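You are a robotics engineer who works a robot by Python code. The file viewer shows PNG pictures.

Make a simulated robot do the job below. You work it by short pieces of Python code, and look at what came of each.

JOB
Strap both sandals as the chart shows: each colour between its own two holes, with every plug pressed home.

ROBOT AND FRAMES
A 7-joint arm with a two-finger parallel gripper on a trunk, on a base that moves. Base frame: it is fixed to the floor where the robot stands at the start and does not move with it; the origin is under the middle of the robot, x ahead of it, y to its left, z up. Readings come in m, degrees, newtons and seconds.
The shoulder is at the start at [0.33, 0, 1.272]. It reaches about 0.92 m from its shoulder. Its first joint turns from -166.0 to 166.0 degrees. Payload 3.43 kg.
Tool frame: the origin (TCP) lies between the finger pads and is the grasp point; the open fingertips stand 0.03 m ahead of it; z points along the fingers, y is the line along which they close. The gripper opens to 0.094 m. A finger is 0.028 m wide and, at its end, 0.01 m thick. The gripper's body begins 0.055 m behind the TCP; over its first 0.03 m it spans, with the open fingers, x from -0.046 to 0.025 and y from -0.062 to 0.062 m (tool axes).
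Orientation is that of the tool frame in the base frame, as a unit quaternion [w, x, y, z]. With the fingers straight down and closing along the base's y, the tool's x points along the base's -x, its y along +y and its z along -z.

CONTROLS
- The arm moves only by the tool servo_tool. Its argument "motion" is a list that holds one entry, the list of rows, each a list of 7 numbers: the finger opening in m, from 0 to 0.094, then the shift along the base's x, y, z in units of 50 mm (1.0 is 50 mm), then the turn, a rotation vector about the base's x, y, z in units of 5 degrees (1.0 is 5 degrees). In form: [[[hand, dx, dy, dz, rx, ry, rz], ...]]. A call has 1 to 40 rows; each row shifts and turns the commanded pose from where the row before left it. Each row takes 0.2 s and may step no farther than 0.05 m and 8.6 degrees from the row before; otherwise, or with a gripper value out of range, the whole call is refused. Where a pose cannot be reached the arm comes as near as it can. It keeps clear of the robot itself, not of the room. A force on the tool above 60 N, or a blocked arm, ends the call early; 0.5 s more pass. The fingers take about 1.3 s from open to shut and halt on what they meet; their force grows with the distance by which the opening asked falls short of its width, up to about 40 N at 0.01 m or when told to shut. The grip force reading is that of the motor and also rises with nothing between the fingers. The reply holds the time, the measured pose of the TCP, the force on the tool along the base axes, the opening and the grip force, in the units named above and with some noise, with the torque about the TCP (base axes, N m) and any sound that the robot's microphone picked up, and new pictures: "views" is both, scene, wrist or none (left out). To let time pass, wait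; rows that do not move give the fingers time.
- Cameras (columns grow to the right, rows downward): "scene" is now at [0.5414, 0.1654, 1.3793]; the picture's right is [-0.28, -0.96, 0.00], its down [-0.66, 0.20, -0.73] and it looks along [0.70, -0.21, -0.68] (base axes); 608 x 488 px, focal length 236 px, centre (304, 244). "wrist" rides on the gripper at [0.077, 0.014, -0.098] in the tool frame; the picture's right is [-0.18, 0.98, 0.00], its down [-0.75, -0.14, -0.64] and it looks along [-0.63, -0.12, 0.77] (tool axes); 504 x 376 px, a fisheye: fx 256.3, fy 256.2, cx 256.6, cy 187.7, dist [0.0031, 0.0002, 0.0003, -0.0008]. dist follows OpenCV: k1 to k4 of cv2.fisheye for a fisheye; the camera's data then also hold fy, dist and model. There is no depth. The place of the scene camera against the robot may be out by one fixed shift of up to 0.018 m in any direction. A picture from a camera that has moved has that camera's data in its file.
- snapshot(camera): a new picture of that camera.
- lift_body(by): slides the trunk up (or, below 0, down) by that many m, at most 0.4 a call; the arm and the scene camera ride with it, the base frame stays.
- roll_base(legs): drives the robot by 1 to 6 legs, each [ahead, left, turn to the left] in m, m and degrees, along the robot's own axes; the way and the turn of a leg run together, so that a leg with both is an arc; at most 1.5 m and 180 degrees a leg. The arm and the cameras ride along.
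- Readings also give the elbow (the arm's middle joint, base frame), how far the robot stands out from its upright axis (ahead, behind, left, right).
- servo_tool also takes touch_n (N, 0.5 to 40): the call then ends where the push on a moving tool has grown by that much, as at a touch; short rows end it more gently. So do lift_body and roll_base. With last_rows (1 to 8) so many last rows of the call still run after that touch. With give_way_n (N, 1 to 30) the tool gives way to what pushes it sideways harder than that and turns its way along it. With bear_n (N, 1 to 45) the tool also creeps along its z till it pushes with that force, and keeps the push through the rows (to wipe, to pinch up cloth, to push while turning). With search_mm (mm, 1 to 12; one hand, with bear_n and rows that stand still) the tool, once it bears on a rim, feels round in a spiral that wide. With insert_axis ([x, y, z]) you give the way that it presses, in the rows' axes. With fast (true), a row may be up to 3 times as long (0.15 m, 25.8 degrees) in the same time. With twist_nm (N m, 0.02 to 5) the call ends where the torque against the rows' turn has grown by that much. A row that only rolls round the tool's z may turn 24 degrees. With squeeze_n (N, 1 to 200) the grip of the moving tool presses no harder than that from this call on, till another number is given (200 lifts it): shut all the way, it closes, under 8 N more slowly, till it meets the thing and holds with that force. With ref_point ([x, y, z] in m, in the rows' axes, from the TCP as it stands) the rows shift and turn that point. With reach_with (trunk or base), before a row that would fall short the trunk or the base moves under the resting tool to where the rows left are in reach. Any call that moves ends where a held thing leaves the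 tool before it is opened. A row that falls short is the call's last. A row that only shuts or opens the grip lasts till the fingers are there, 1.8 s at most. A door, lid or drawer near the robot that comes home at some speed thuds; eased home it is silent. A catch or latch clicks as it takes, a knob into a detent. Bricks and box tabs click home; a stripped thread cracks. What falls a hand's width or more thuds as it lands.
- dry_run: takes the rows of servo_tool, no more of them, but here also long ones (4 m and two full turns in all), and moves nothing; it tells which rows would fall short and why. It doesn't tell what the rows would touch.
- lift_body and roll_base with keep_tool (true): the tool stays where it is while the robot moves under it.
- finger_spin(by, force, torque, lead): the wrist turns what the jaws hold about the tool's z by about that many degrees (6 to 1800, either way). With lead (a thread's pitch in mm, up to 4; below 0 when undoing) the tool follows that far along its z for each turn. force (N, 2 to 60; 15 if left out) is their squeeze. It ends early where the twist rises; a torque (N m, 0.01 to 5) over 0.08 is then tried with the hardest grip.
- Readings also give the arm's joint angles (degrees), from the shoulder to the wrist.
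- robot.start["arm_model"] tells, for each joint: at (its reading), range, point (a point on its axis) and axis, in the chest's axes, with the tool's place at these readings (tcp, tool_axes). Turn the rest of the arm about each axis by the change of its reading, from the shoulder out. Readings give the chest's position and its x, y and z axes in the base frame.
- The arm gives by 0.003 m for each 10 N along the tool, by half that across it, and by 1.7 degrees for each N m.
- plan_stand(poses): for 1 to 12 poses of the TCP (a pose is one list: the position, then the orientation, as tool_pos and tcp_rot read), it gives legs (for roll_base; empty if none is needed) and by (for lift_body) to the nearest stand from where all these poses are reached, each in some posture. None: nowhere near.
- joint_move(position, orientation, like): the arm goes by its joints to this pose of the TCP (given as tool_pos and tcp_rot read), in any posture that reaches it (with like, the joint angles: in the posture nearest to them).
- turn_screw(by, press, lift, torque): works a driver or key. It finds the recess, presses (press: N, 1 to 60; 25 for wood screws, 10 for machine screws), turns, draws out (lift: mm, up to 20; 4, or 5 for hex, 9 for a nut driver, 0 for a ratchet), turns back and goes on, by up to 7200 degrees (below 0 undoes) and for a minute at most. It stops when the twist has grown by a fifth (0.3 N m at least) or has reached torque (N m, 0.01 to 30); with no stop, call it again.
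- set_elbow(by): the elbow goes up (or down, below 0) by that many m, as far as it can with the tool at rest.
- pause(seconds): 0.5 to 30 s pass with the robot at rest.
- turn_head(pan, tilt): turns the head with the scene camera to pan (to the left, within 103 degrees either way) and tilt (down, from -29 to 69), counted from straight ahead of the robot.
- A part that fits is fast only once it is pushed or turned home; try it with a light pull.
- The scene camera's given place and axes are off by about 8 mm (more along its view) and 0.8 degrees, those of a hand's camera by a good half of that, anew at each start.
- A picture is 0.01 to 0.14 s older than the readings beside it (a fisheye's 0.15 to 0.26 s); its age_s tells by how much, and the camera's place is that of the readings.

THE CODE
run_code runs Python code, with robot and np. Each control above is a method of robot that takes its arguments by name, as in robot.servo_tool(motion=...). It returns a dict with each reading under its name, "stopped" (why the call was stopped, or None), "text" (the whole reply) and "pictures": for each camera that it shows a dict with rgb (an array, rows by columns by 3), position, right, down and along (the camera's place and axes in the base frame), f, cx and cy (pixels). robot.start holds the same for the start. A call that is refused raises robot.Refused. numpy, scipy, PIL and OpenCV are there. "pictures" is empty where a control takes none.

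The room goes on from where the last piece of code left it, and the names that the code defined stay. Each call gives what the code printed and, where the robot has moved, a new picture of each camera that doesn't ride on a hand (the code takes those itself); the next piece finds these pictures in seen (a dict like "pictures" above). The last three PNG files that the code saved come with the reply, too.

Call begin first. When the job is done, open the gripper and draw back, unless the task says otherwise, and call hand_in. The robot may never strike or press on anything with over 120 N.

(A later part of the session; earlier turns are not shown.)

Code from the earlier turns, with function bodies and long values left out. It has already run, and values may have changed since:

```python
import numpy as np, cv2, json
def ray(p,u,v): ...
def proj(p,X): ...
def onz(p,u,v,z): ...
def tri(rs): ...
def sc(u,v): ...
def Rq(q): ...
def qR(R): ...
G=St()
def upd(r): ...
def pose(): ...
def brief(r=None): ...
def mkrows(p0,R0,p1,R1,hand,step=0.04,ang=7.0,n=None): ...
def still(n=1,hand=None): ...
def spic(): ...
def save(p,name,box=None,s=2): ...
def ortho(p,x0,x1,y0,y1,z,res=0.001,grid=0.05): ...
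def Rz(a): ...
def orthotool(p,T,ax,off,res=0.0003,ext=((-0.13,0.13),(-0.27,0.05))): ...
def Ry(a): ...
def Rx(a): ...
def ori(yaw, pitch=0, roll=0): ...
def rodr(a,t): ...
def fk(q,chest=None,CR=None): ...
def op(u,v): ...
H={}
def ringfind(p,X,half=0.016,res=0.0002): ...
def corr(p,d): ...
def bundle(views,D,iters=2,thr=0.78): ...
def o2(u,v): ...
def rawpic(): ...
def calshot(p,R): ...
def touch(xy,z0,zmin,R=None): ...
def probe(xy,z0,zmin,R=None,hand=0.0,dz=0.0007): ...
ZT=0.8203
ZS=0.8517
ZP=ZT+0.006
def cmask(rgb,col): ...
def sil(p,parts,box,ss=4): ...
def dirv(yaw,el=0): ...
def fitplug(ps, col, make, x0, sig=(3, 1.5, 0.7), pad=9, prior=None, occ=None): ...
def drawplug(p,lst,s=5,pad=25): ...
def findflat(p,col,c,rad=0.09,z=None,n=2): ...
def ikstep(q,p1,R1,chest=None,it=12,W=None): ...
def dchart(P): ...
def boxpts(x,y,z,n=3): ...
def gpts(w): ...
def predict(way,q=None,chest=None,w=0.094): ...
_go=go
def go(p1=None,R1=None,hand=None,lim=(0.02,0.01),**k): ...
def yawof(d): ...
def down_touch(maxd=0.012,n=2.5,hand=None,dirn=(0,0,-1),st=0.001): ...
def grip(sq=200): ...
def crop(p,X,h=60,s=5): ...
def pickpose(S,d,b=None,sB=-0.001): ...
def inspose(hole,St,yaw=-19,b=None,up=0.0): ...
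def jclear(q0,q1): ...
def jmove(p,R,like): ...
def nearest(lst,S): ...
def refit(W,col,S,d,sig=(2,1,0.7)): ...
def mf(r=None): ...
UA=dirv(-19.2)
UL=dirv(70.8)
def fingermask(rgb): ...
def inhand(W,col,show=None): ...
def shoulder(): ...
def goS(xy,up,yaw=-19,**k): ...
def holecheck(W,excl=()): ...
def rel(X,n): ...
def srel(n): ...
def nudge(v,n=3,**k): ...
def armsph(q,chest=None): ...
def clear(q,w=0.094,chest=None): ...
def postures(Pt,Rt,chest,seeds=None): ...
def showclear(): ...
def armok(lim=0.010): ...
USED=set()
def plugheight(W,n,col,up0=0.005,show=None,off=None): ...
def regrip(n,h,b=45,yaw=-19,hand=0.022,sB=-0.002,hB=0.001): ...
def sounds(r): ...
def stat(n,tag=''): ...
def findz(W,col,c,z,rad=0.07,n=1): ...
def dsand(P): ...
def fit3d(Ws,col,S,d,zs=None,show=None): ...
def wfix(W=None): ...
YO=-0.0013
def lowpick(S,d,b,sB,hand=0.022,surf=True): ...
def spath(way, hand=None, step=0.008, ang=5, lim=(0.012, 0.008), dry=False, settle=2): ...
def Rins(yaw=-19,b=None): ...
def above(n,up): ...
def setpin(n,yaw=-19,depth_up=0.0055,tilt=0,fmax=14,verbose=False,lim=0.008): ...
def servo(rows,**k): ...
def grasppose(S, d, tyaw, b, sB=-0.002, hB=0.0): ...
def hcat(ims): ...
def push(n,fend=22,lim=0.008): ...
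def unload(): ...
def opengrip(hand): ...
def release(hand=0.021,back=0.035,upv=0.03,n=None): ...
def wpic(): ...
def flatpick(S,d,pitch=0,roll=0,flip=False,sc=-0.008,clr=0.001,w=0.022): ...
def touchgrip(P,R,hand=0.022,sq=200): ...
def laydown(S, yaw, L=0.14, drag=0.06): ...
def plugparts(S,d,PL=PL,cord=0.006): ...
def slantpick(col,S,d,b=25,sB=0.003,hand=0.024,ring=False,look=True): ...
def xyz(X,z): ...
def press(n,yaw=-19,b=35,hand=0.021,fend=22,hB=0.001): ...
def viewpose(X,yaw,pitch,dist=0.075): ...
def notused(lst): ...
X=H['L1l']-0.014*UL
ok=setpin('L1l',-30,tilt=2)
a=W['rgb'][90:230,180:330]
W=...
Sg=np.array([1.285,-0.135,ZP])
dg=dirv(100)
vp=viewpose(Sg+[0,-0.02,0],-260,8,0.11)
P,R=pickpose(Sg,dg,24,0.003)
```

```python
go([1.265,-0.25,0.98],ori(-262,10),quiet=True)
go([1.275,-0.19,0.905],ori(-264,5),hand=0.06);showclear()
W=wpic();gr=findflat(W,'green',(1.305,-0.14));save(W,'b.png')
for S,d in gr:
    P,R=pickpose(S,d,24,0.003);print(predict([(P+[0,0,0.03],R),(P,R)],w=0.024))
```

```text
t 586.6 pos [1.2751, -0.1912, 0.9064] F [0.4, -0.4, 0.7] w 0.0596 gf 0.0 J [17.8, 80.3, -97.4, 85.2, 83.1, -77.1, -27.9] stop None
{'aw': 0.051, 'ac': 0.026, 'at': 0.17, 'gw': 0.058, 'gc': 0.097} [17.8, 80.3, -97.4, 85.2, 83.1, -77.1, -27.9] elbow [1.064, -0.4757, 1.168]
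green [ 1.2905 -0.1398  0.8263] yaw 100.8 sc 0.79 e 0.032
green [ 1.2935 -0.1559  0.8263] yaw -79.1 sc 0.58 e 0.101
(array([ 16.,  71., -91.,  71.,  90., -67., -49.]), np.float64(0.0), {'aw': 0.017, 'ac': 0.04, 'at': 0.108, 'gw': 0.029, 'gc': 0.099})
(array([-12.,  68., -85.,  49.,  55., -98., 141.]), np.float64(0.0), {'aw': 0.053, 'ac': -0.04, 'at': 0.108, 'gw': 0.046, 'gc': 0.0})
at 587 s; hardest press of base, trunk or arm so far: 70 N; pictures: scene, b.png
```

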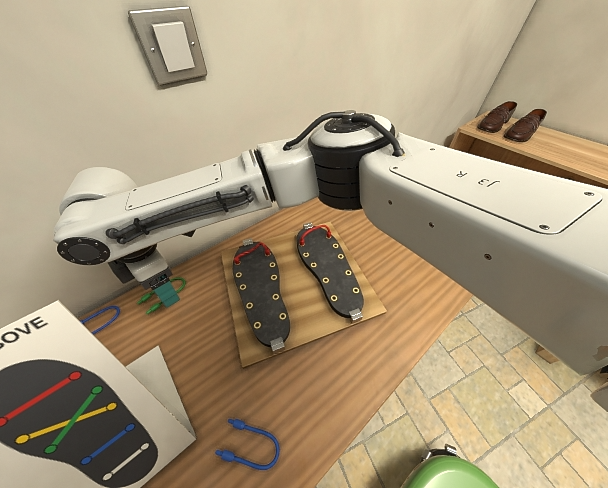

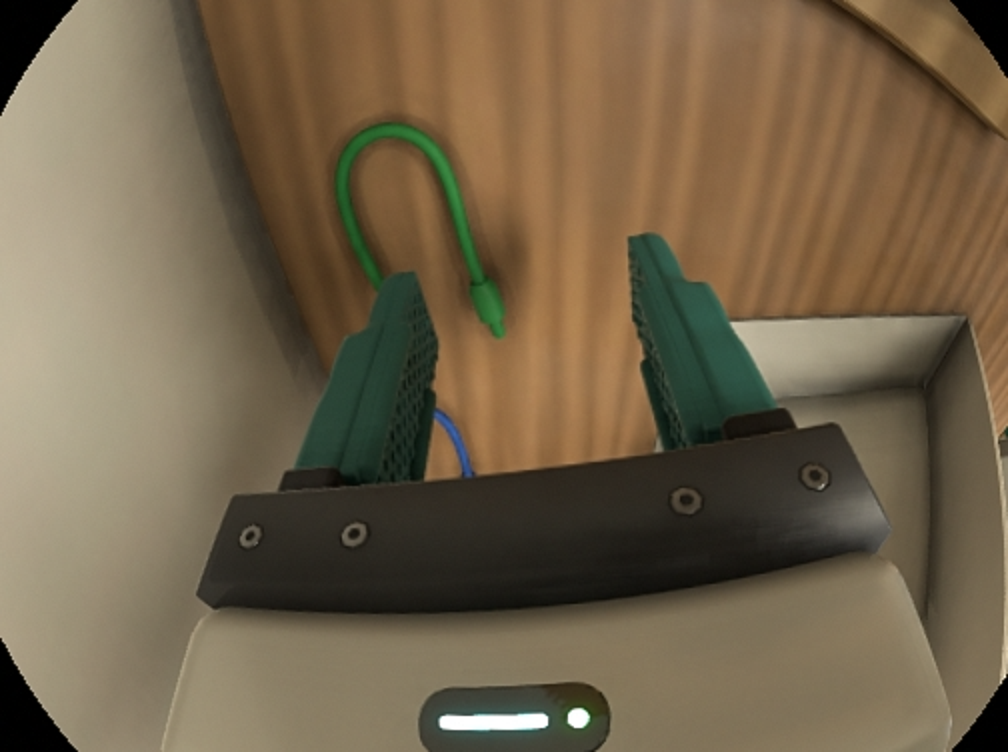

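```python
S,d=gr[0];a0=drawplug(W,[(S,d)],pad=30,s=4)
def slantpick(col,S,d,b=25,sB=0.004,hand=0.024,look=True,dyaw=0,lift=0.02):
    if look:
        R=ori(yawof(d),-8);go(S+0.022*d+[0,0,0.062],R,hand=0.06,quiet=True)
        W=wpic();S,d=refit(W,col,S,d);a=drawplug(W,[(S,d)],pad=30,s=4)
    else: a=np.zeros((10,10,3),np.uint8)
    dg=Rz(dyaw).apply(d);piv=lambda S:S-0.011*d+0.011*dg
    P,R=pickpose(piv(S),dg,b,sB)
    go(P+[0,0,0.03],R,hand=hand,step=0.015,ang=5,quiet=True);go(P+[0,0,0.012],R,hand=hand,step=0.006,quiet=True)
    W=wpic();S2,d2=refit(W,col,S,d,sig=(1.5,0.7));lat=np.cross([0,0,1],d);dl=np.clip((S2-S)@lat,-0.002,0.002);da=np.clip((S2-S)@d,-0.003,0.003)
    S=S+lat*dl+d*0.3*da;b_=drawplug(W,[(S,d)],pad=30,s=4)
    lowpick(piv(S),dg,b,sB,hand=hand)
    ez=pose()[0][2]-pickpose(S,d,b,sB)[0][2];hv=np.array([-G.dt[2],0,G.dt[0]]);G.St=G.St+hv*0.6*np.clip(ez,-0.002,0.002)
    w=G.last['gripper_width'];assert 0.008<w<0.0125,w
    spath([(shoulder()+[0,0,lift],pose()[1])],step=0.006)
    W=wpic();c=drawplug(W,[(shoulder(),pose()[1].apply(G.dt))],pad=30,s=4)
    G.ims=[a,b_,c];save(hcat(G.ims),'a.png',s=1)
slantpick('green',S,d,b=25,look=False,dyaw=-6);showclear();save(hcat([a0]+G.ims),'a.png',s=1)
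```

```text
refit [ 0.2427 -0.9462  0.032 ] e 0.035
touch: err mm [ 0.3734 -0.0015  0.5941] along -0.0 [1.2  1.   2.58]
grip w 0.0105 along -2.1 [-0.37 -0.02  4.01]
St [-10.2104  -1.3     33.495 ] b 25.1
{'aw': 0.029, 'ac': 0.066, 'at': 0.127, 'gw': 0.039, 'gc': 0.103} [19.5, 70.8, -88.9, 78.6, 86.3, -67.3, -39.0] elbow [1.0458, -0.4807, 1.104]
at 599 s; hardest press of base, trunk or arm so far: 70 N; pictures: scene, a.png
```

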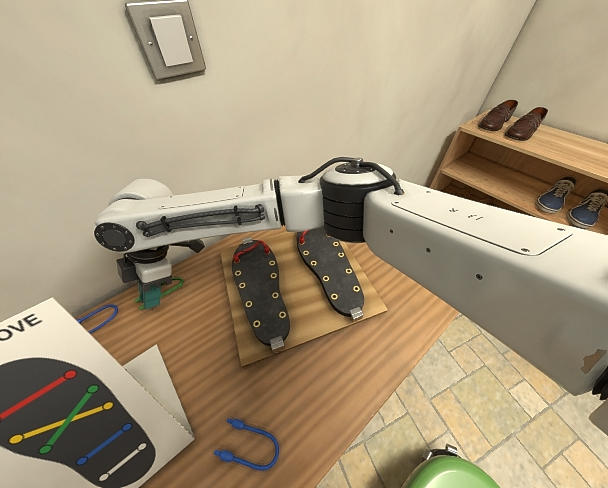

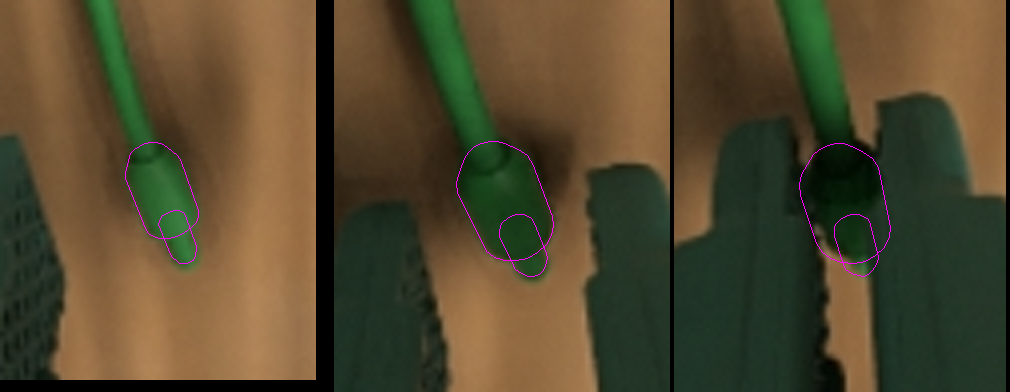

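```python
st=H['L2l']+0.068*UL-0.06*UA;print(st)
way=[(np.array([1.275,-0.20,0.93]),ori(-265,22)),(np.array([1.245,-0.26,1.02]),ori(-255,5)),(np.array([1.215,-0.265,1.02]),ori(-200,-20)),(xyz(st,1.0),Rins(-5))]
for i in range(1,5): print(spath(way[:i],dry=True))
for yw in(-19,-10,0):
    print(yw,spath(way+[(xyz(st,ZS+0.095),Rins(-5)),(above('L2l',0.025),Rins(yw)),(above('L2l',0.005),Rins(yw))],dry=True))
```

```text
[ 1.1949 -0.2486  0.8519]
(array([ 29.,  78., -87.,  92.,  90., -75., -34.]), np.float64(0.0001), {'aw': 0.03, 'ac': 0.069, 'at': 0.131, 'gw': 0.04, 'gc': 0.106})
(array([ 32.,  91., -85., 101.,  95., -90., -36.]), np.float64(0.0001), {'aw': 0.03, 'ac': 0.069, 'at': 0.131, 'gw': 0.04, 'gc': 0.106})
(array([ 33.,  97., -95., 121.,  75., -89., -71.]), np.float64(0.0001), {'aw': 0.03, 'ac': 0.069, 'at': 0.131, 'gw': 0.04, 'gc': 0.071})
(array([  27.,   96., -128.,  137.,   12., -101.,  -50.]), np.float64(0.0001), {'aw': 0.03, 'ac': 0.069, 'at': 0.131, 'gw': 0.04, 'gc': 0.053})
-19 (array([  28.,   83., -140.,  118.,    5.,  -99.,  -41.]), np.float64(0.0001), {'aw': 0.03, 'ac': 0.069, 'at': 0.034, 'gw': 0.04, 'gc': 0.051})
-10 (array([  31.,   86., -145.,  120.,   -3.,  -91.,  -42.]), np.float64(0.0001), {'aw': 0.03, 'ac': 0.069, 'at': 0.034, 'gw': 0.04, 'gc': 0.051})
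0 (array([  36.,   87., -147.,  119.,  -14.,  -80.,  -45.]), np.float64(0.0002), {'aw': 0.03, 'ac': 0.069, 'at': 0.041, 'gw': 0.04, 'gc': 0.051})
at 599 s; hardest press of base, trunk or arm so far: 70 N; pictures: none, as the robot has not moved
```

```python
spath(way,step=0.012,ang=5);servo(still(5));showclear()
W=wpic();a=W['rgb'][40:260,110:400]
spath([(xyz(st,ZS+0.095),Rins(-5))],step=0.008)
spath([(above('L2l',0.05)+0.02*UL-0.02*UA,Rins(-8)),(above('L2l',0.024),Rins(-10))],step=0.008);W=wpic();b=W['rgb'][40:260,110:400];showclear()
A=spic()
save(hcat([a,b]),'a.png',s=2.5)
```

```text
{'aw': 0.266, 'ac': 0.081, 'at': 0.176, 'gw': 0.183, 'gc': 0.052} [26.8, 95.6, -126.5, 137.8, 11.8, -101.9, -51.1] elbow [1.0497, -0.5395, 1.2354]
{'aw': 0.243, 'ac': 0.116, 'at': 0.044, 'gw': 0.146, 'gc': 0.127} [38.7, 79.8, -136.2, 121.9, -6.9, -91.3, -54.8] elbow [0.9983, -0.6038, 1.1306]
at 617 s; hardest press of base, trunk or arm so far: 70 N; pictures: scene, a.png
```

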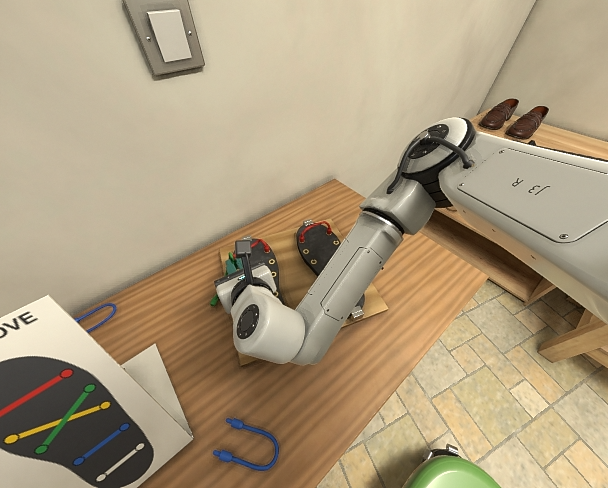

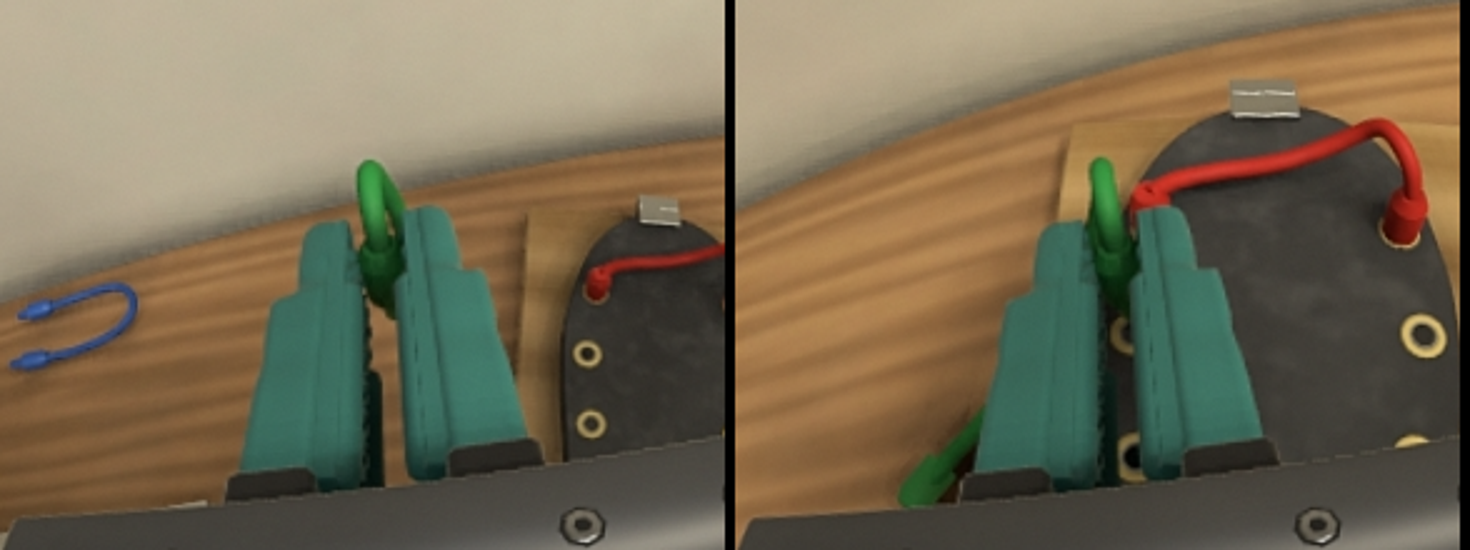

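```python
def insert(n,yaw,tilt=0,b=35,box=(70,230,150,350),**k):
    ok=setpin(n,yaw,tilt=tilt,**k);showclear()
    W=wpic();a=W['rgb'][90:230,180:330]
    if not ok: save(a,'a.png',s=5);print('NOT SET');return False
    sn=press(n,yaw,b=b);print('snap',sn)
    if not sn: save(hcat([a]+G.pics+[wpic()['rgb'][90:230,180:330]]),'a.png',s=2.5);return False
    release(n=n);USED.add(n)
    W=wpic();save(hcat([a]+G.pics+[W['rgb'][box[0]:box[1],box[2]:box[3]]]),'a.png',s=2.4);return True
print(insert('L2l',-10))
```

```text
rings 2 [-0.7593 -0.8256  0.    ] [0.0369 0.0365 0.    ]
13.7/0 10.0/-0 11.2/2 8.3/3 6.8/4 6.4/3 5.2/5
set S [ 1.3 -0.1  5.2] F [-0.22  1.15  4.56] w 0.0105   
{'aw': 0.245, 'ac': 0.114, 'at': 0.025, 'gw': 0.147, 'gc': 0.131} [40.1, 74.9, -136.2, 118.4, -11.1, -90.5, -57.3] elbow [0.9895, -0.6023, 1.0983]
4.5/3 4.5/5 3.5/8 3.0/9 3.5/12 -0.2/9 -0.5/9 SNAP -0.7/12 -0.8/17 -0.9/19 -1.3/23
pressed S [-0.1  0.5 -1.3] F [-1.21 -0.14 22.98] w 0.0104   
snap True
opened S [-0.6  0.1 -2.3] F [-0.06  0.4   0.23] w 0.0202   
True
at 652 s; hardest press of base, trunk or arm so far: 70 N; pictures: scene, a.png
```

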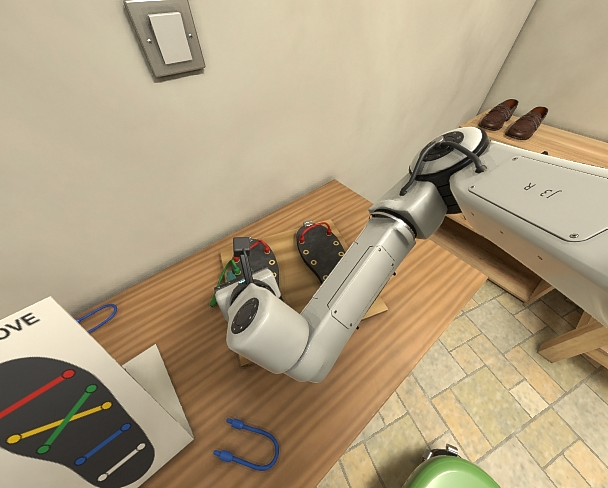

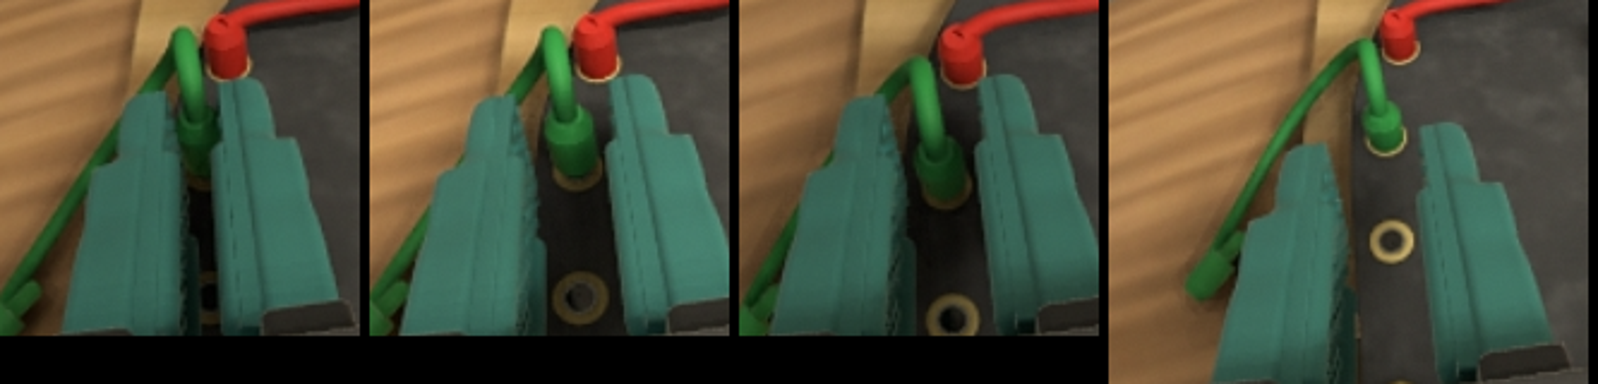

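```python
go(pose()[0]+[0,0,0.03],hand=0.07,quiet=True)
c=np.array([1.19,-0.25,ZP])
go(*viewpose(c,-185,-35,0.11),quiet=True);showclear()
W=wfix();save(W,'a.png',box=(120,30,420,250),s=4)
```

```text
{'aw': 0.266, 'ac': 0.066, 'at': 0.138, 'gw': 0.208, 'gc': 0.051} [34.8, 77.6, -115.0, 133.4, 30.6, -93.2, -70.1] elbow [1.0179, -0.5766, 1.1281]
rings 5 [ 0.0872 -0.4407  0.    ] [0.3394 0.4255 0.    ]
at 654 s; hardest press of base, trunk or arm so far: 70 N; pictures: scene, a.png
```

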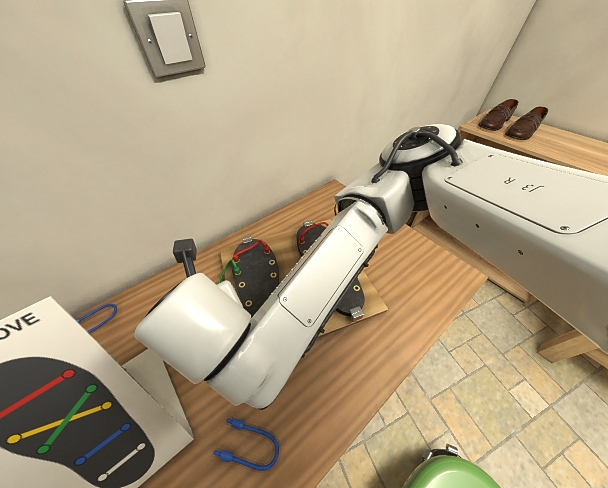

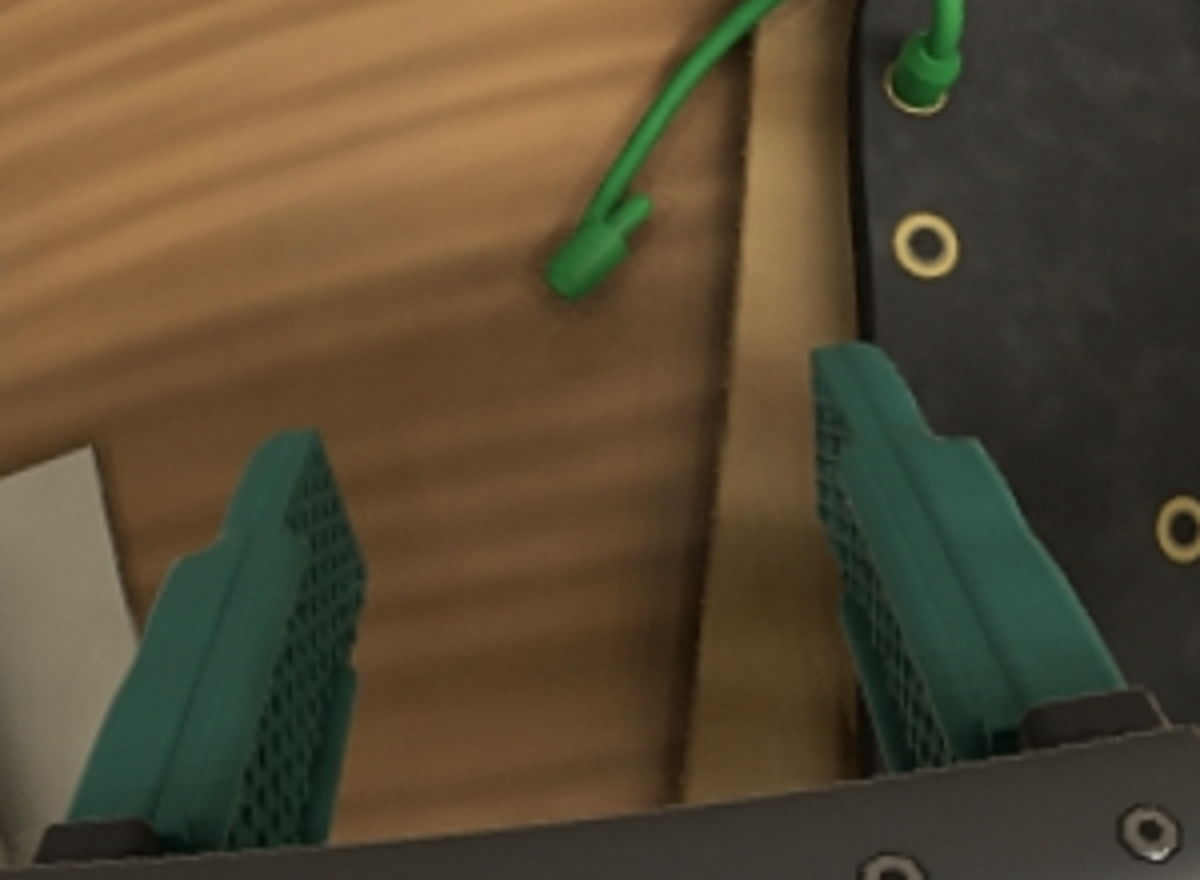

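```python
pts=[onz(W,120+u/4-0.4,30+v/4-0.4,ZT+z) for u,v,z in((562,280,0.006),(625,170,0.005),(660,120,0.006),(690,85,0.008),(640,207,0.006))]
for x in pts: print(x,rel(x,'L2l'))
dc=pts[1]-pts[3];dc[2]=0;dc/=np.linalg.norm(dc);print(yawof(dc))
Wq=W
go(*viewpose(pts[1],yawof(dc),0,0.09),quiet=True);showclear()
W=wfix();save(W,'a.png',box=(150,30,400,230),s=4)
```

```text
[ 1.2092 -0.2485  0.8263] [-46.5815  72.8629 -25.5639]
[ 1.2318 -0.2687  0.8253] [-18.5023  61.1947 -26.5639]
[ 1.2419 -0.2796  0.8263] [ -5.4337  54.1936 -25.5639]
[ 1.2483 -0.2885  0.8283] [  3.5391  47.9471 -23.5639]
[ 1.2218 -0.2697  0.8263] [-27.6596  56.9524 -25.5639]
129.792838370714
{'aw': 0.08, 'ac': 0.074, 'at': 0.149, 'gw': 0.071, 'gc': 0.133} [30.5, 71.1, -87.4, 99.0, 71.7, -95.3, -62.7] elbow [1.0241, -0.5444, 1.1027]
rings 7 [-0.0918 -0.0009  0.    ] [0.0627 0.0967 0.    ]
at 657 s; hardest press of base, trunk or arm so far: 70 N; pictures: scene, a.png
```

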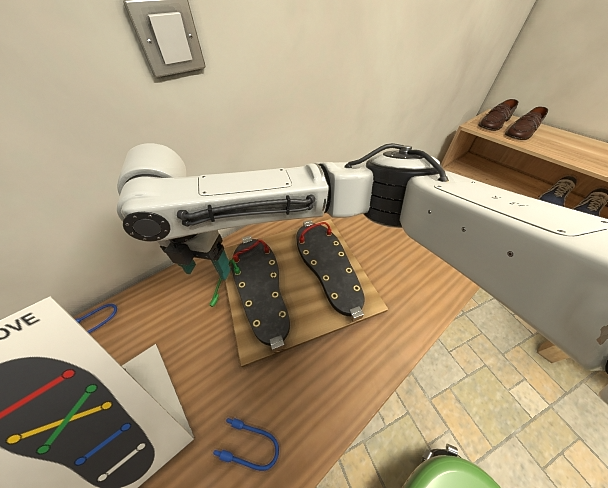

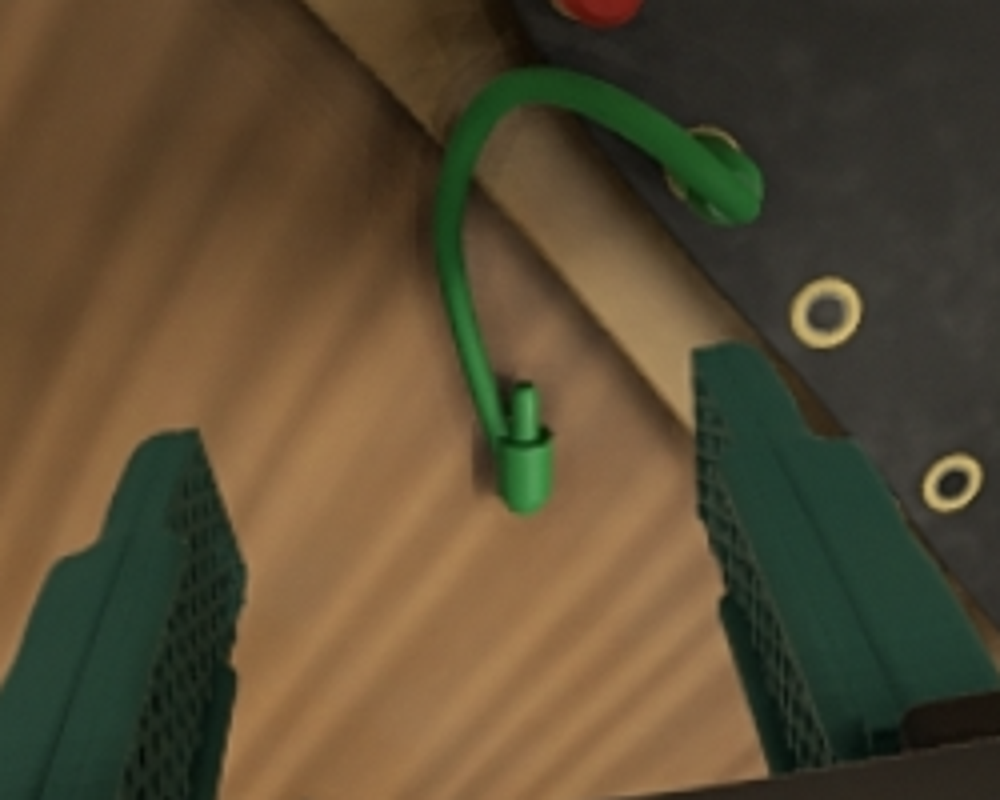

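```python
def cordpts(Wa_,Wb_,col,pix,zr=(0.82,0.93)):
    M=cv2.distanceTransform((cmask(Wb_['rgb'],col)>0.5).astype(np.uint8),cv2.DIST_L2,5)
    M=cv2.GaussianBlur(M,(0,0),1);out=[]
    for u,v in pix:
        zs=np.arange(*zr,0.0005);X=np.array([onz(Wa_,u,v,z) for z in zs]);uv=proj(Wb_,X).astype(np.float32)
        m=cv2.remap(M,uv[:,0][None],uv[:,1][None],cv2.INTER_LINEAR)[0]
        pk=[i for i in range(1,len(m)-1) if m[i]>0.8 and m[i]>=m[i-1] and m[i]>m[i+1]]
        out.append([X[i] for i in pk])
    return out
for c_ in cordpts(W,Wq,'green',[(150+u/4-0.4,30+v/4-0.4) for u,v in((490,410),(470,350),(453,290),(450,230),(457,170),(485,110))]):
    print([(x.round(4),rel(x,'L2l').round(0)) for x in c_])
for u,v in((440,145),(600,330),(690,430)): print('board edge',rel(onz(W,150+u/4,30+v/4,0.832),'L2l'))
fp=findflat(W,'green',(1.215,-0.255),n=1)
```

```text
[(array([ 1.2275, -0.265 ,  0.8285]), array([-24.,  63., -23.]))]
[(array([ 1.2361, -0.2718,  0.821 ]), array([-13.,  60., -31.])), (array([ 1.2369, -0.2729,  0.824 ]), array([-12.,  59., -28.])), (array([ 1.2372, -0.2733,  0.825 ]), array([-12.,  59., -27.])), (array([ 1.2379, -0.2742,  0.8275]), array([-11.,  58., -24.]))]
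[(array([ 1.2464, -0.2823,  0.823 ]), array([ -0.,  53., -29.])), (array([ 1.2471, -0.2833,  0.826 ]), array([  1.,  52., -26.])), (array([ 1.2474, -0.2838,  0.8275]), array([  1.,  52., -24.])), (array([ 1.2477, -0.2843,  0.829 ]), array([  2.,  52., -23.]))]
[(array([ 1.2549, -0.2953,  0.8315]), array([ 12.,  44., -20.])), (array([ 1.2552, -0.2957,  0.833 ]), array([ 12.,  43., -19.]))]
[(array([ 1.2608, -0.3076,  0.8385]), array([ 22.,  34., -13.]))]
[(array([ 1.2636, -0.3209,  0.8485]), array([29., 22., -3.]))]
board edge [ 25.3782  34.1771 -19.8639]
board edge [-22.7407  34.4542 -19.8639]
board edge [-53.1985  32.9603 -19.8639]
green [ 1.2135 -0.2561  0.8263] yaw 138.1 sc 0.53 e 0.163
at 657 s; hardest press of base, trunk or arm so far: 70 N; pictures: none, as the robot has not moved
```

```python
C=xyz(H['L2l']-0.008*UA+0.0575*UL,ZT+0.0015);R=ori(134,-8)
P=C+[0,0,0.002]-R.apply([0,YO,0.03])
go(P+[0,0,0.03],R,hand=0.015,quiet=True);go(P+[0,0,0.012],R,step=0.005,fix=1,quiet=True);showclear()
W=wpic();a=W['rgb'][70:230,180:340]
_go(P+[0,0,0.004],R,fix=2,step=0.004,quiet=True)
for i in range(6):
    e=P-pose()[0]
    if mf()[2]>1.8 or e[2]>0: break
    nudge(np.r_[e[:2]*0.6,-0.0012])
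print((pose()[0]-P)*1000,mf());grip(12);print(G.last['gripper_width'])
go(pose()[0]+[0,0,0.055]+0.005*UL,step=0.006,quiet=True);servo(still(5))
W=wpic();b=W['rgb'][70:230,180:340];A=spic();c=crop(A,pose()[0]-[0,0,0.05],20,4)
save(hcat([a,b,c]),'a.png',s=3.3)
```

```text
{'aw': 0.107, 'ac': 0.046, 'at': 0.104, 'gw': 0.083, 'gc': 0.129} [29.3, 68.3, -95.2, 99.9, 61.1, -92.7, -62.1] elbow [1.0213, -0.5338, 1.0811]
[ 0.9943  0.2621 -0.508 ] [0.25 0.04 0.07]
0.0051
at 674 s; hardest press of base, trunk or arm so far: 70 N; pictures: scene, a.png
```

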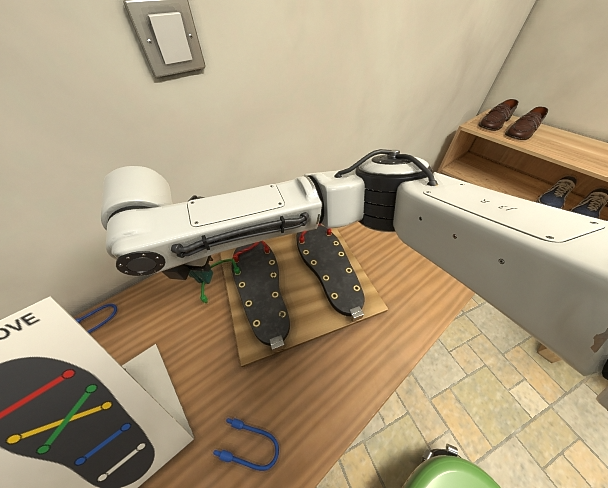

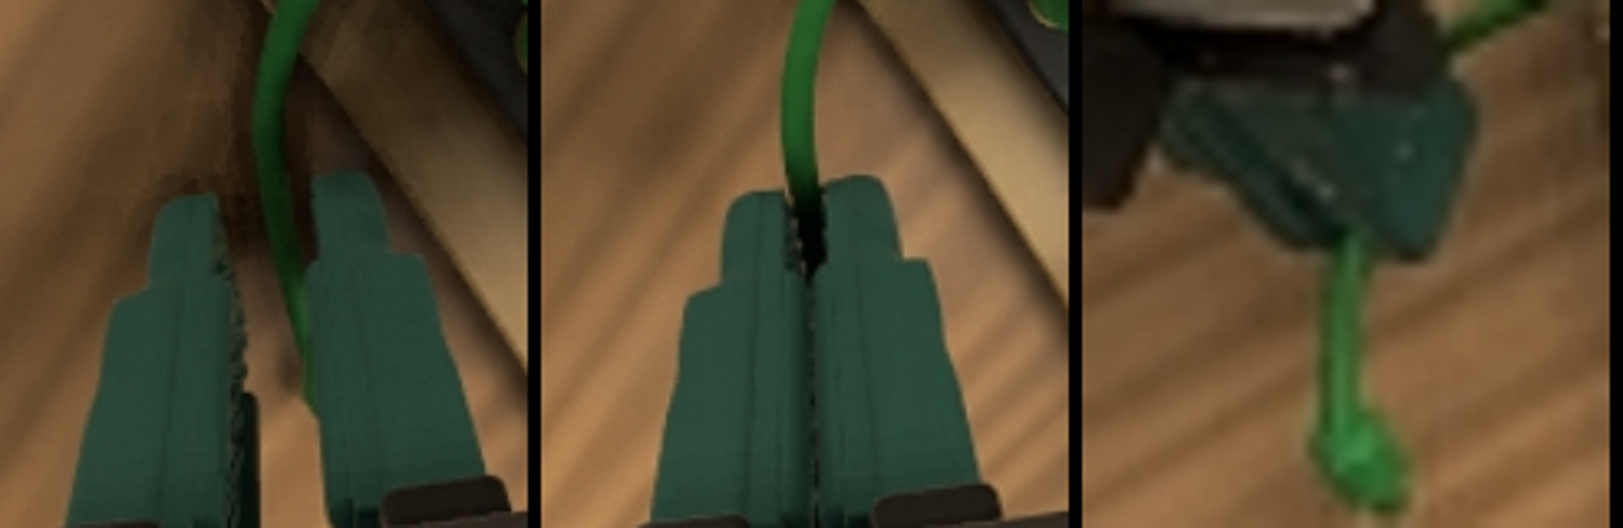

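```python
d134=dirv(134)
go(P+0.027*d134+[0,0,0.055],R,step=0.005,quiet=True);servo(still(4))
ims=[]
for al,h in((0.027,0.043),(0.012,0.032),(-0.002,0.020),(-0.010,0.013)):
    go(P+al*d134+[0,0,h],R,step=0.004,quiet=True);A=spic();ims.append(crop(A,P+0.04*d134-[0,0,0.02],22,8))
opengrip(0.016);go(pose()[0]+[0,0,0.03],quiet=True,step=0.008);opengrip(0.06)
go(*viewpose([1.215,-0.255,ZP],134,0,0.09),quiet=True)
W=wfix();save(hcat(ims),'a.png',s=1);save(W,'b.png',box=(150,30,400,230),s=3)
```

```text
rings 6 [ 0.849  -0.4592  0.    ] [0.0604 0.0509 0.    ]
at 689 s; hardest press of base, trunk or arm so far: 70 N; pictures: scene, a.png, b.png
```

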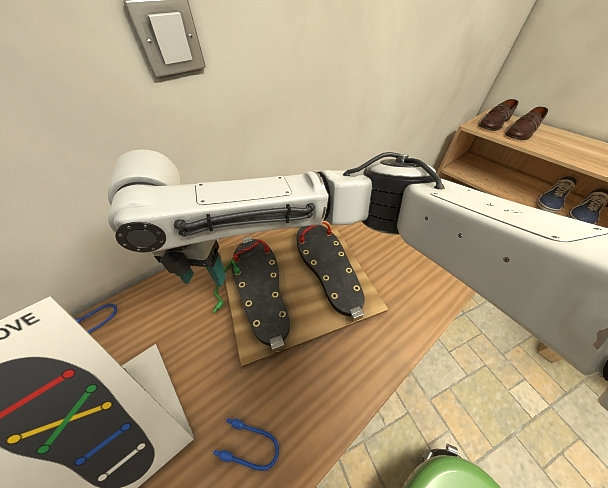

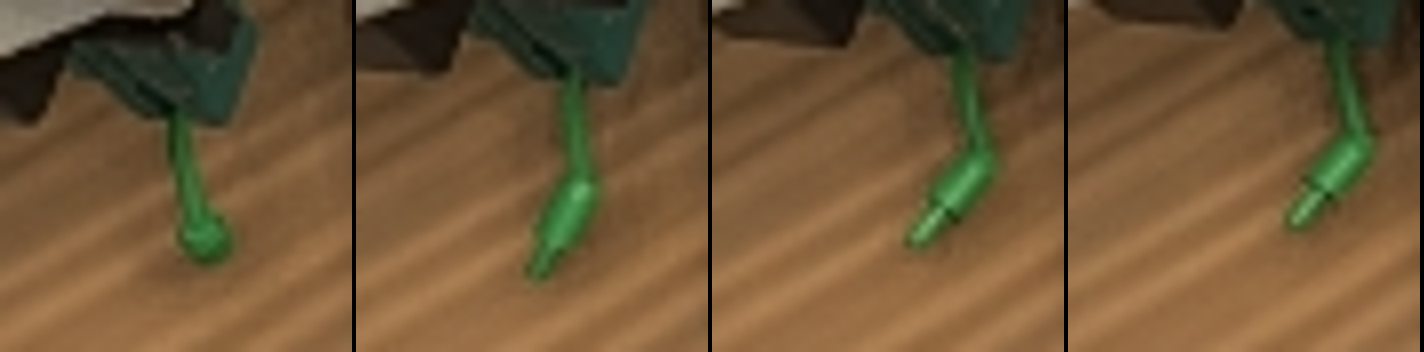

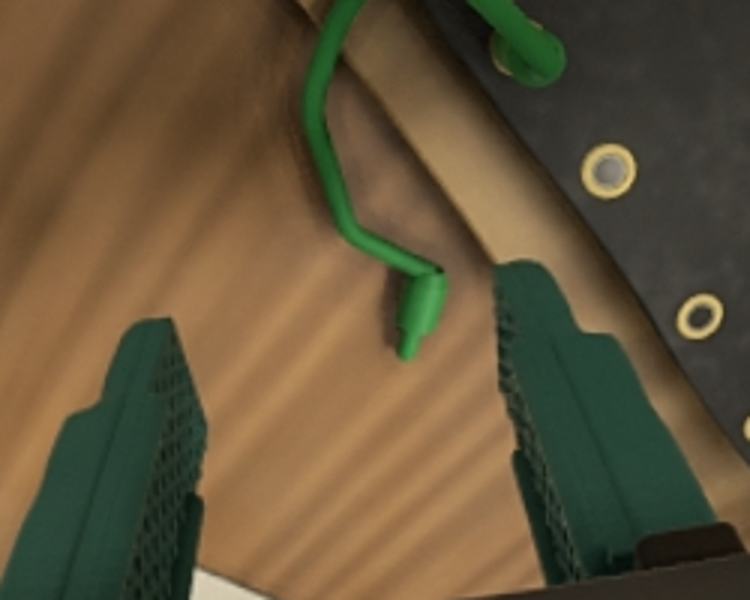

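```python
(S,d),=findflat(W,'green',(1.2,-0.25),n=1,rad=0.06)
for u,v in((437,272),(350,232),(315,110)): print(onz(W,150+u/3-0.33,30+v/3-0.33,ZT+0.005))
def reorient(col,S,d,way,sc=-0.001,pitch=0,roll=0):
    # vertical grip on the plug's front, slide it through the given (shoulder xy, yaw) stations, let go
    P,R,t=flatpick(S,d,pitch,roll,sc=sc)
    go(P+[0,0,0.025],R,hand=0.022,quiet=True)
    assert touchgrip(P,R)
    p,R=pose();G.St=R.inv().apply(S-p);G.St[1]=YO;G.dt=R.inv().apply(d);y0=yawof(d)
    spath([(shoulder()+[0,0,0.004],R)]+[(np.r_[X[:2],X[2]+0.004],Rz(y-y0)*R) for X,y in way],step=0.005)
    nudge([0,0,-0.002]);opengrip(0.022);go(pose()[0]+[0,0,0.03],quiet=True,step=0.008)
P,R,t=flatpick(S,d,8,0,sc=-0.001);print(predict([(P,R)]))
```

```text
green [ 1.1961 -0.2555  0.8263] yaw 115.4 sc 0.58 e 0.154
[ 1.1996 -0.2708  0.8253]
[ 1.2263 -0.2669  0.8253]
[ 1.2528 -0.2899  0.8253]
(array([ 35.,  59., -88., 104.,  66., -93., -48.]), np.float64(0.0), {'aw': 0.101, 'ac': 0.063, 'at': 0.086, 'gw': 0.097, 'gc': 0.117})
at 689 s; hardest press of base, trunk or arm so far: 70 N; pictures: none, as the robot has not moved
```

```python
reorient('green',S+W['off'],d,[(np.array([1.185,-0.243,ZP]),135),(np.array([1.172,-0.238,ZP]),150)],sc=0.002,pitch=8);showclear()
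opengrip(0.06);go(pose()[0]+[0.02,-0.02,0.02],quiet=True)
W=wfix();save(W,'b.png',box=(150,0,400,230),s=3)
GL=findflat(W,'green',(1.18,-0.24),n=1,rad=0.06)[0]
```

```text
touch err [-0.2885 -0.6149 -0.2565] [-1.02 -1.45  3.28]
w 0.0106
{'aw': 0.127, 'ac': 0.051, 'at': 0.121, 'gw': 0.106, 'gc': 0.079} [31.2, 64.8, -88.0, 106.9, 74.2, -97.1, -75.6] elbow [1.0118, -0.5405, 1.0581]
rings 5 [-0.0628  0.0619  0.    ] [0.0748 0.0991 0.    ]
green [ 1.1766 -0.2414  0.8263] yaw 147.4 sc 0.66 e 0.087
at 712 s; hardest press of base, trunk or arm so far: 70 N; pictures: scene, b.png
```

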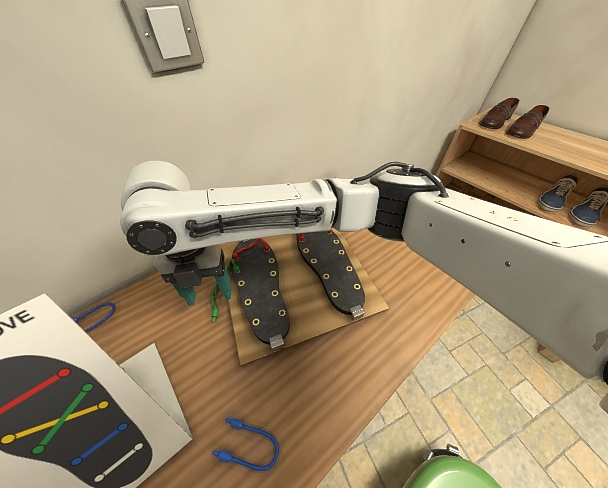

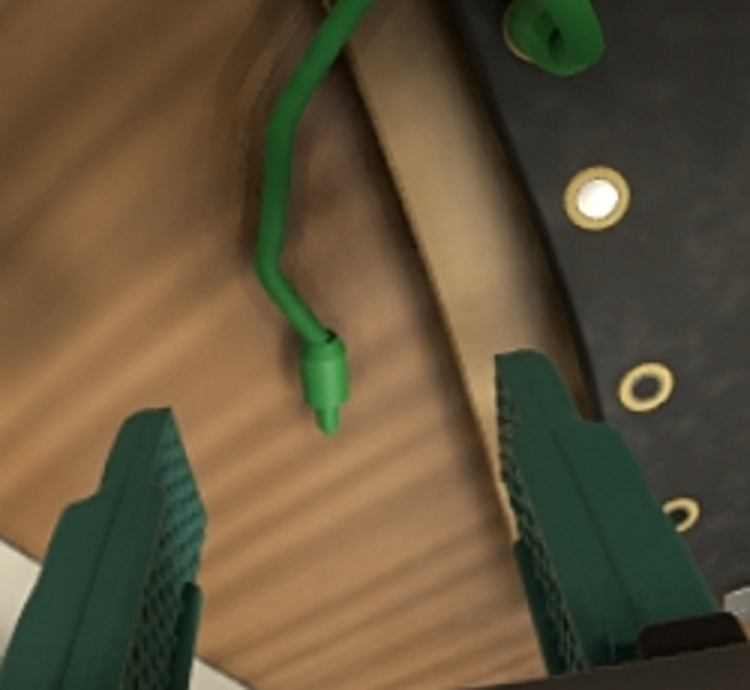

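```python
def basexy(): c=G.last['chest position'];return np.array([c[0]-0.33,c[1]])
def drive(x,y,keep=False):
    b=basexy();h=np.degrees(np.arctan2(G.last['chest axes'][0][1],G.last['chest axes'][0][0]))
    r=upd(robot.roll_base(legs=[[float(x-b[0]),float(y-b[1]),float(-h) if abs(h)>0.5 else 0.0]],keep_tool=keep));print('base',basexy(),r['stopped'])
go([1.14,-0.33,0.98],ori(-215,0),quiet=True)
go([1.13,-0.45,1.08],ori(-240,0),quiet=True)
drive(0.15,-0.40)
print(pose()[0]);drive(0.15,-0.05);print(pose()[0]);showclear()
Sy=np.array([0.935,0.19,ZP])
go(*viewpose(Sy,-280,0,0.12));showclear()
W=wpic();ye=findflat(W,'yellow',(0.955,0.19));save(W,'b.png')
for S,d in ye:
    P,R=pickpose(S,d,25,0.004);print(predict([(P+[0,0,0.03],R),(P,R)],w=0.024))
```

```text
base [ 0.1556 -0.4005] None
[ 0.9098 -0.4518  1.0834]
base [ 0.1464 -0.0377] None
[ 0.9029 -0.0833  1.0836]
{'aw': 0.423, 'ac': 0.233, 'at': 0.348, 'gw': 0.426, 'gc': 0.166} [62.5, 91.9, -79.1, 128.6, 98.4, -97.3, -53.4] elbow [0.6847, -0.3477, 1.2421]
t 721.3 pos [0.9352, 0.1722, 0.9459] F [-0.4, 0.2, -1.0] w 0.0604 gf 0.0 J [25.1, 82.0, -94.5, 112.8, 80.4, -89.0, 8.9] stop None
{'aw': 0.39, 'ac': 0.137, 'at': 0.212, 'gw': 0.395, 'gc': 0.069} [25.1, 82.0, -94.5, 112.8, 80.4, -89.0, 8.9] elbow [0.8284, -0.1537, 1.1616]
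yellow [0.9763 0.1984 0.8263] yaw 73.4 sc 0.78 e 0.010
yellow [0.9379 0.2095 0.8263] yaw 73.3 sc 0.76 e 0.019
(array([ 36.,  65., -99., 109.,  62., -65.,   3.]), np.float64(0.0), {'aw': 0.38, 'ac': 0.068, 'at': 0.107, 'gw': 0.367, 'gc': 0.012})
(array([  37.,   64., -103.,  116.,   57.,  -66.,    9.]), np.float64(0.0), {'aw': 0.397, 'ac': 0.101, 'at': 0.107, 'gw': 0.398, 'gc': 0.051})
at 722 s; hardest press of base, trunk or arm so far: 70 N; pictures: scene, b.png
```

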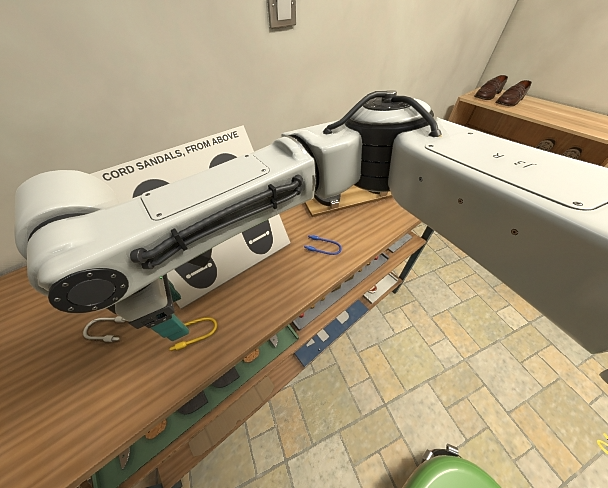

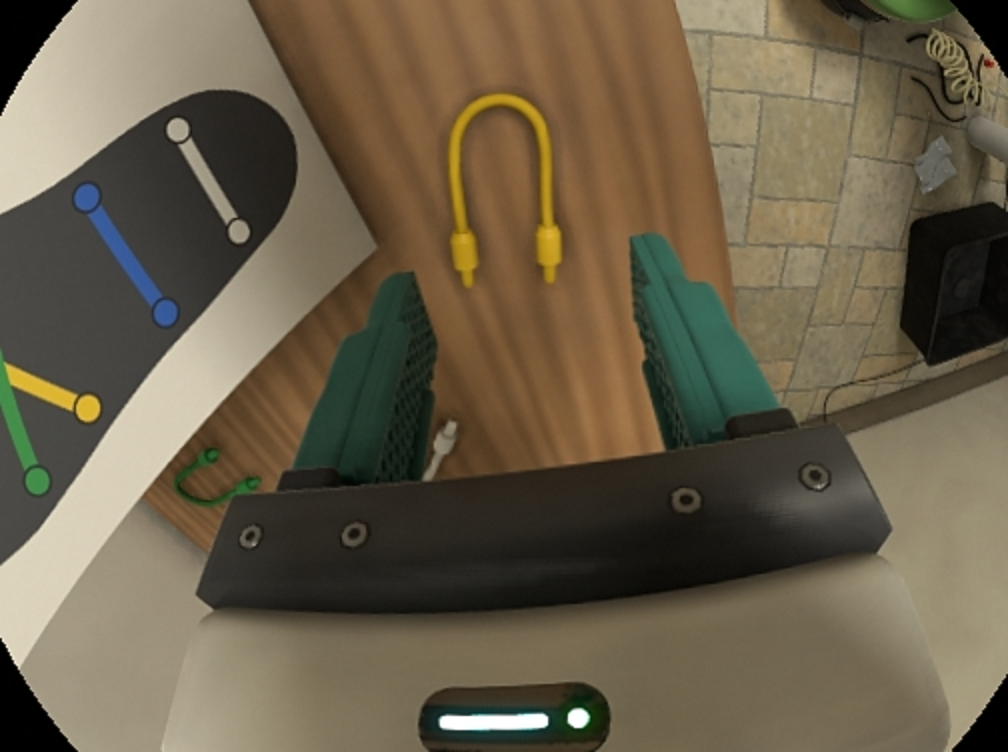

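```python
S,d=nearest(ye,(0.938,0.21))
slantpick('yellow',S,d,b=25)
spath([(np.array([0.92,0.15,0.93]),ori(-280,25)),(np.array([0.93,0.0,1.06]),ori(-240,10))],step=0.015);showclear()
A=spic();save(hcat(G.ims+[crop(A,shoulder()-[0,0,0.06],60,3)]),'a.png',s=1)
```

```text
refit [0.3399 1.1947 0.0051] e 0.012
refit [-2.5724 -2.9182  0.2888] e 0.034
touch: err mm [-0.319   1.8113 -0.7059] along 1.6 [-0.66  2.39  4.89]
grip w 0.0107 along -1.1 [0.71 0.53 5.91]
St [-8.7272 -1.3    34.1051] b 25.3
{'aw': 0.373, 'ac': 0.2, 'at': 0.356, 'gw': 0.385, 'gc': 0.162} [52.6, 92.3, -78.5, 118.6, 105.3, -92.8, -51.3] elbow [0.7341, -0.3059, 1.2489]
at 744 s; hardest press of base, trunk or arm so far: 70 N; pictures: scene, a.png
```

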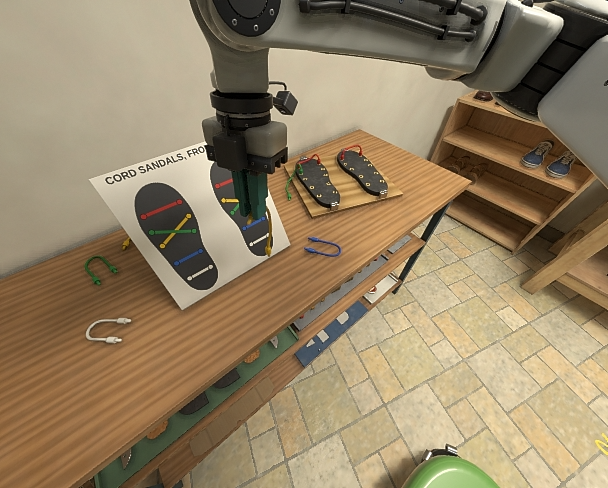

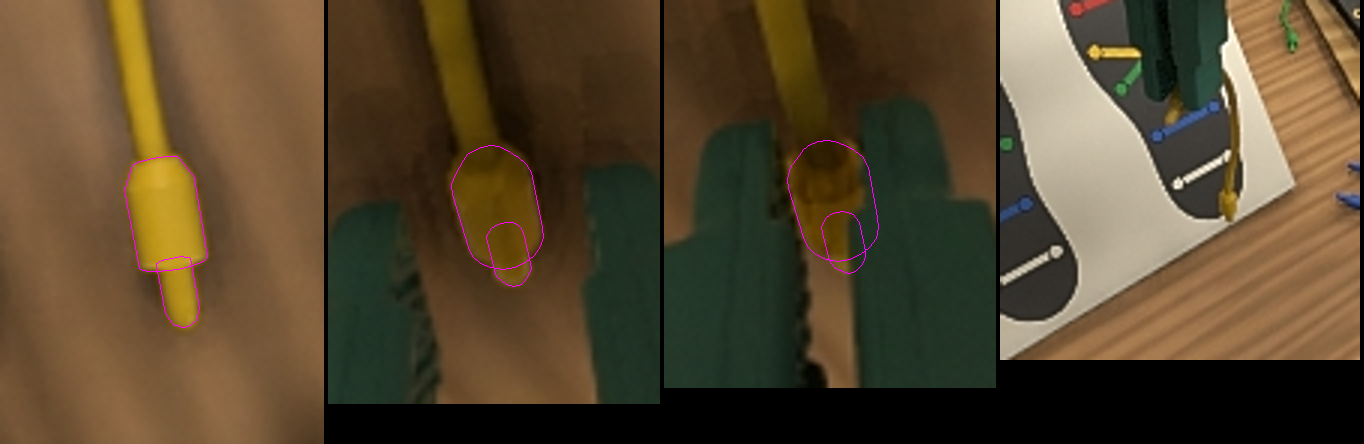

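```python
spath([(np.array([0.94,-0.02,1.08]),ori(-215,0))],step=0.015)
drive(0.15,-0.42);drive(0.33,-0.42);print(shoulder());showclear()
def landpath(n,tip,hang,yaw,yaw0=None,fwd=0.022):
    # diagonal descent that trails the free plug from 'tip' toward hole n
    yaw0=yaw if yaw0 is None else yaw0
    s0=xyz(tip-fwd*dirv(yaw0),ZS+hang);e=above(n,0.026);v=(s0-e)*[1,1,0];v/=np.linalg.norm(v)
    return [(s0+0.015*v+[0,0,0.025],Rins(yaw0)),(s0,Rins(yaw0)),(s0-0.035*v-[0,0,0.03],Rins(yaw0)),(e,Rins(yaw))]
lp=landpath('L2r',H['L2r']-0.085*UA+0.052*UL,0.112,-19)
print([x[0] for x in lp])
print(spath([(xyz(lp[0][0]+0.03*UA,1.04),ori(-199,-20))]+lp+[(above('L2r',0.005),Rins(-19))],dry=True))
```

```text
base [ 0.1545 -0.4156] None
base [ 0.33   -0.4231] None
[ 1.1254 -0.4097  1.0804]
{'aw': 0.195, 'ac': 0.271, 'at': 0.345, 'gw': 0.169, 'gc': 0.236} [50.8, 95.6, -77.6, 118.7, 101.1, -97.9, -75.0] elbow [0.9223, -0.6852, 1.2636]
[array([ 1.1076, -0.3158,  0.9887]), array([ 1.1182, -0.3264,  0.9637]), array([ 1.1429, -0.3512,  0.9337]), array([ 1.2022, -0.4107,  0.8777])]
(array([  31.,   90., -147.,  118.,    5.,  -91.,  -34.]), np.float64(0.0001), {'aw': 0.198, 'ac': 0.145, 'at': 0.041, 'gw': 0.169, 'gc': 0.119})
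at 751 s; hardest press of base, trunk or arm so far: 70 N; pictures: scene
```

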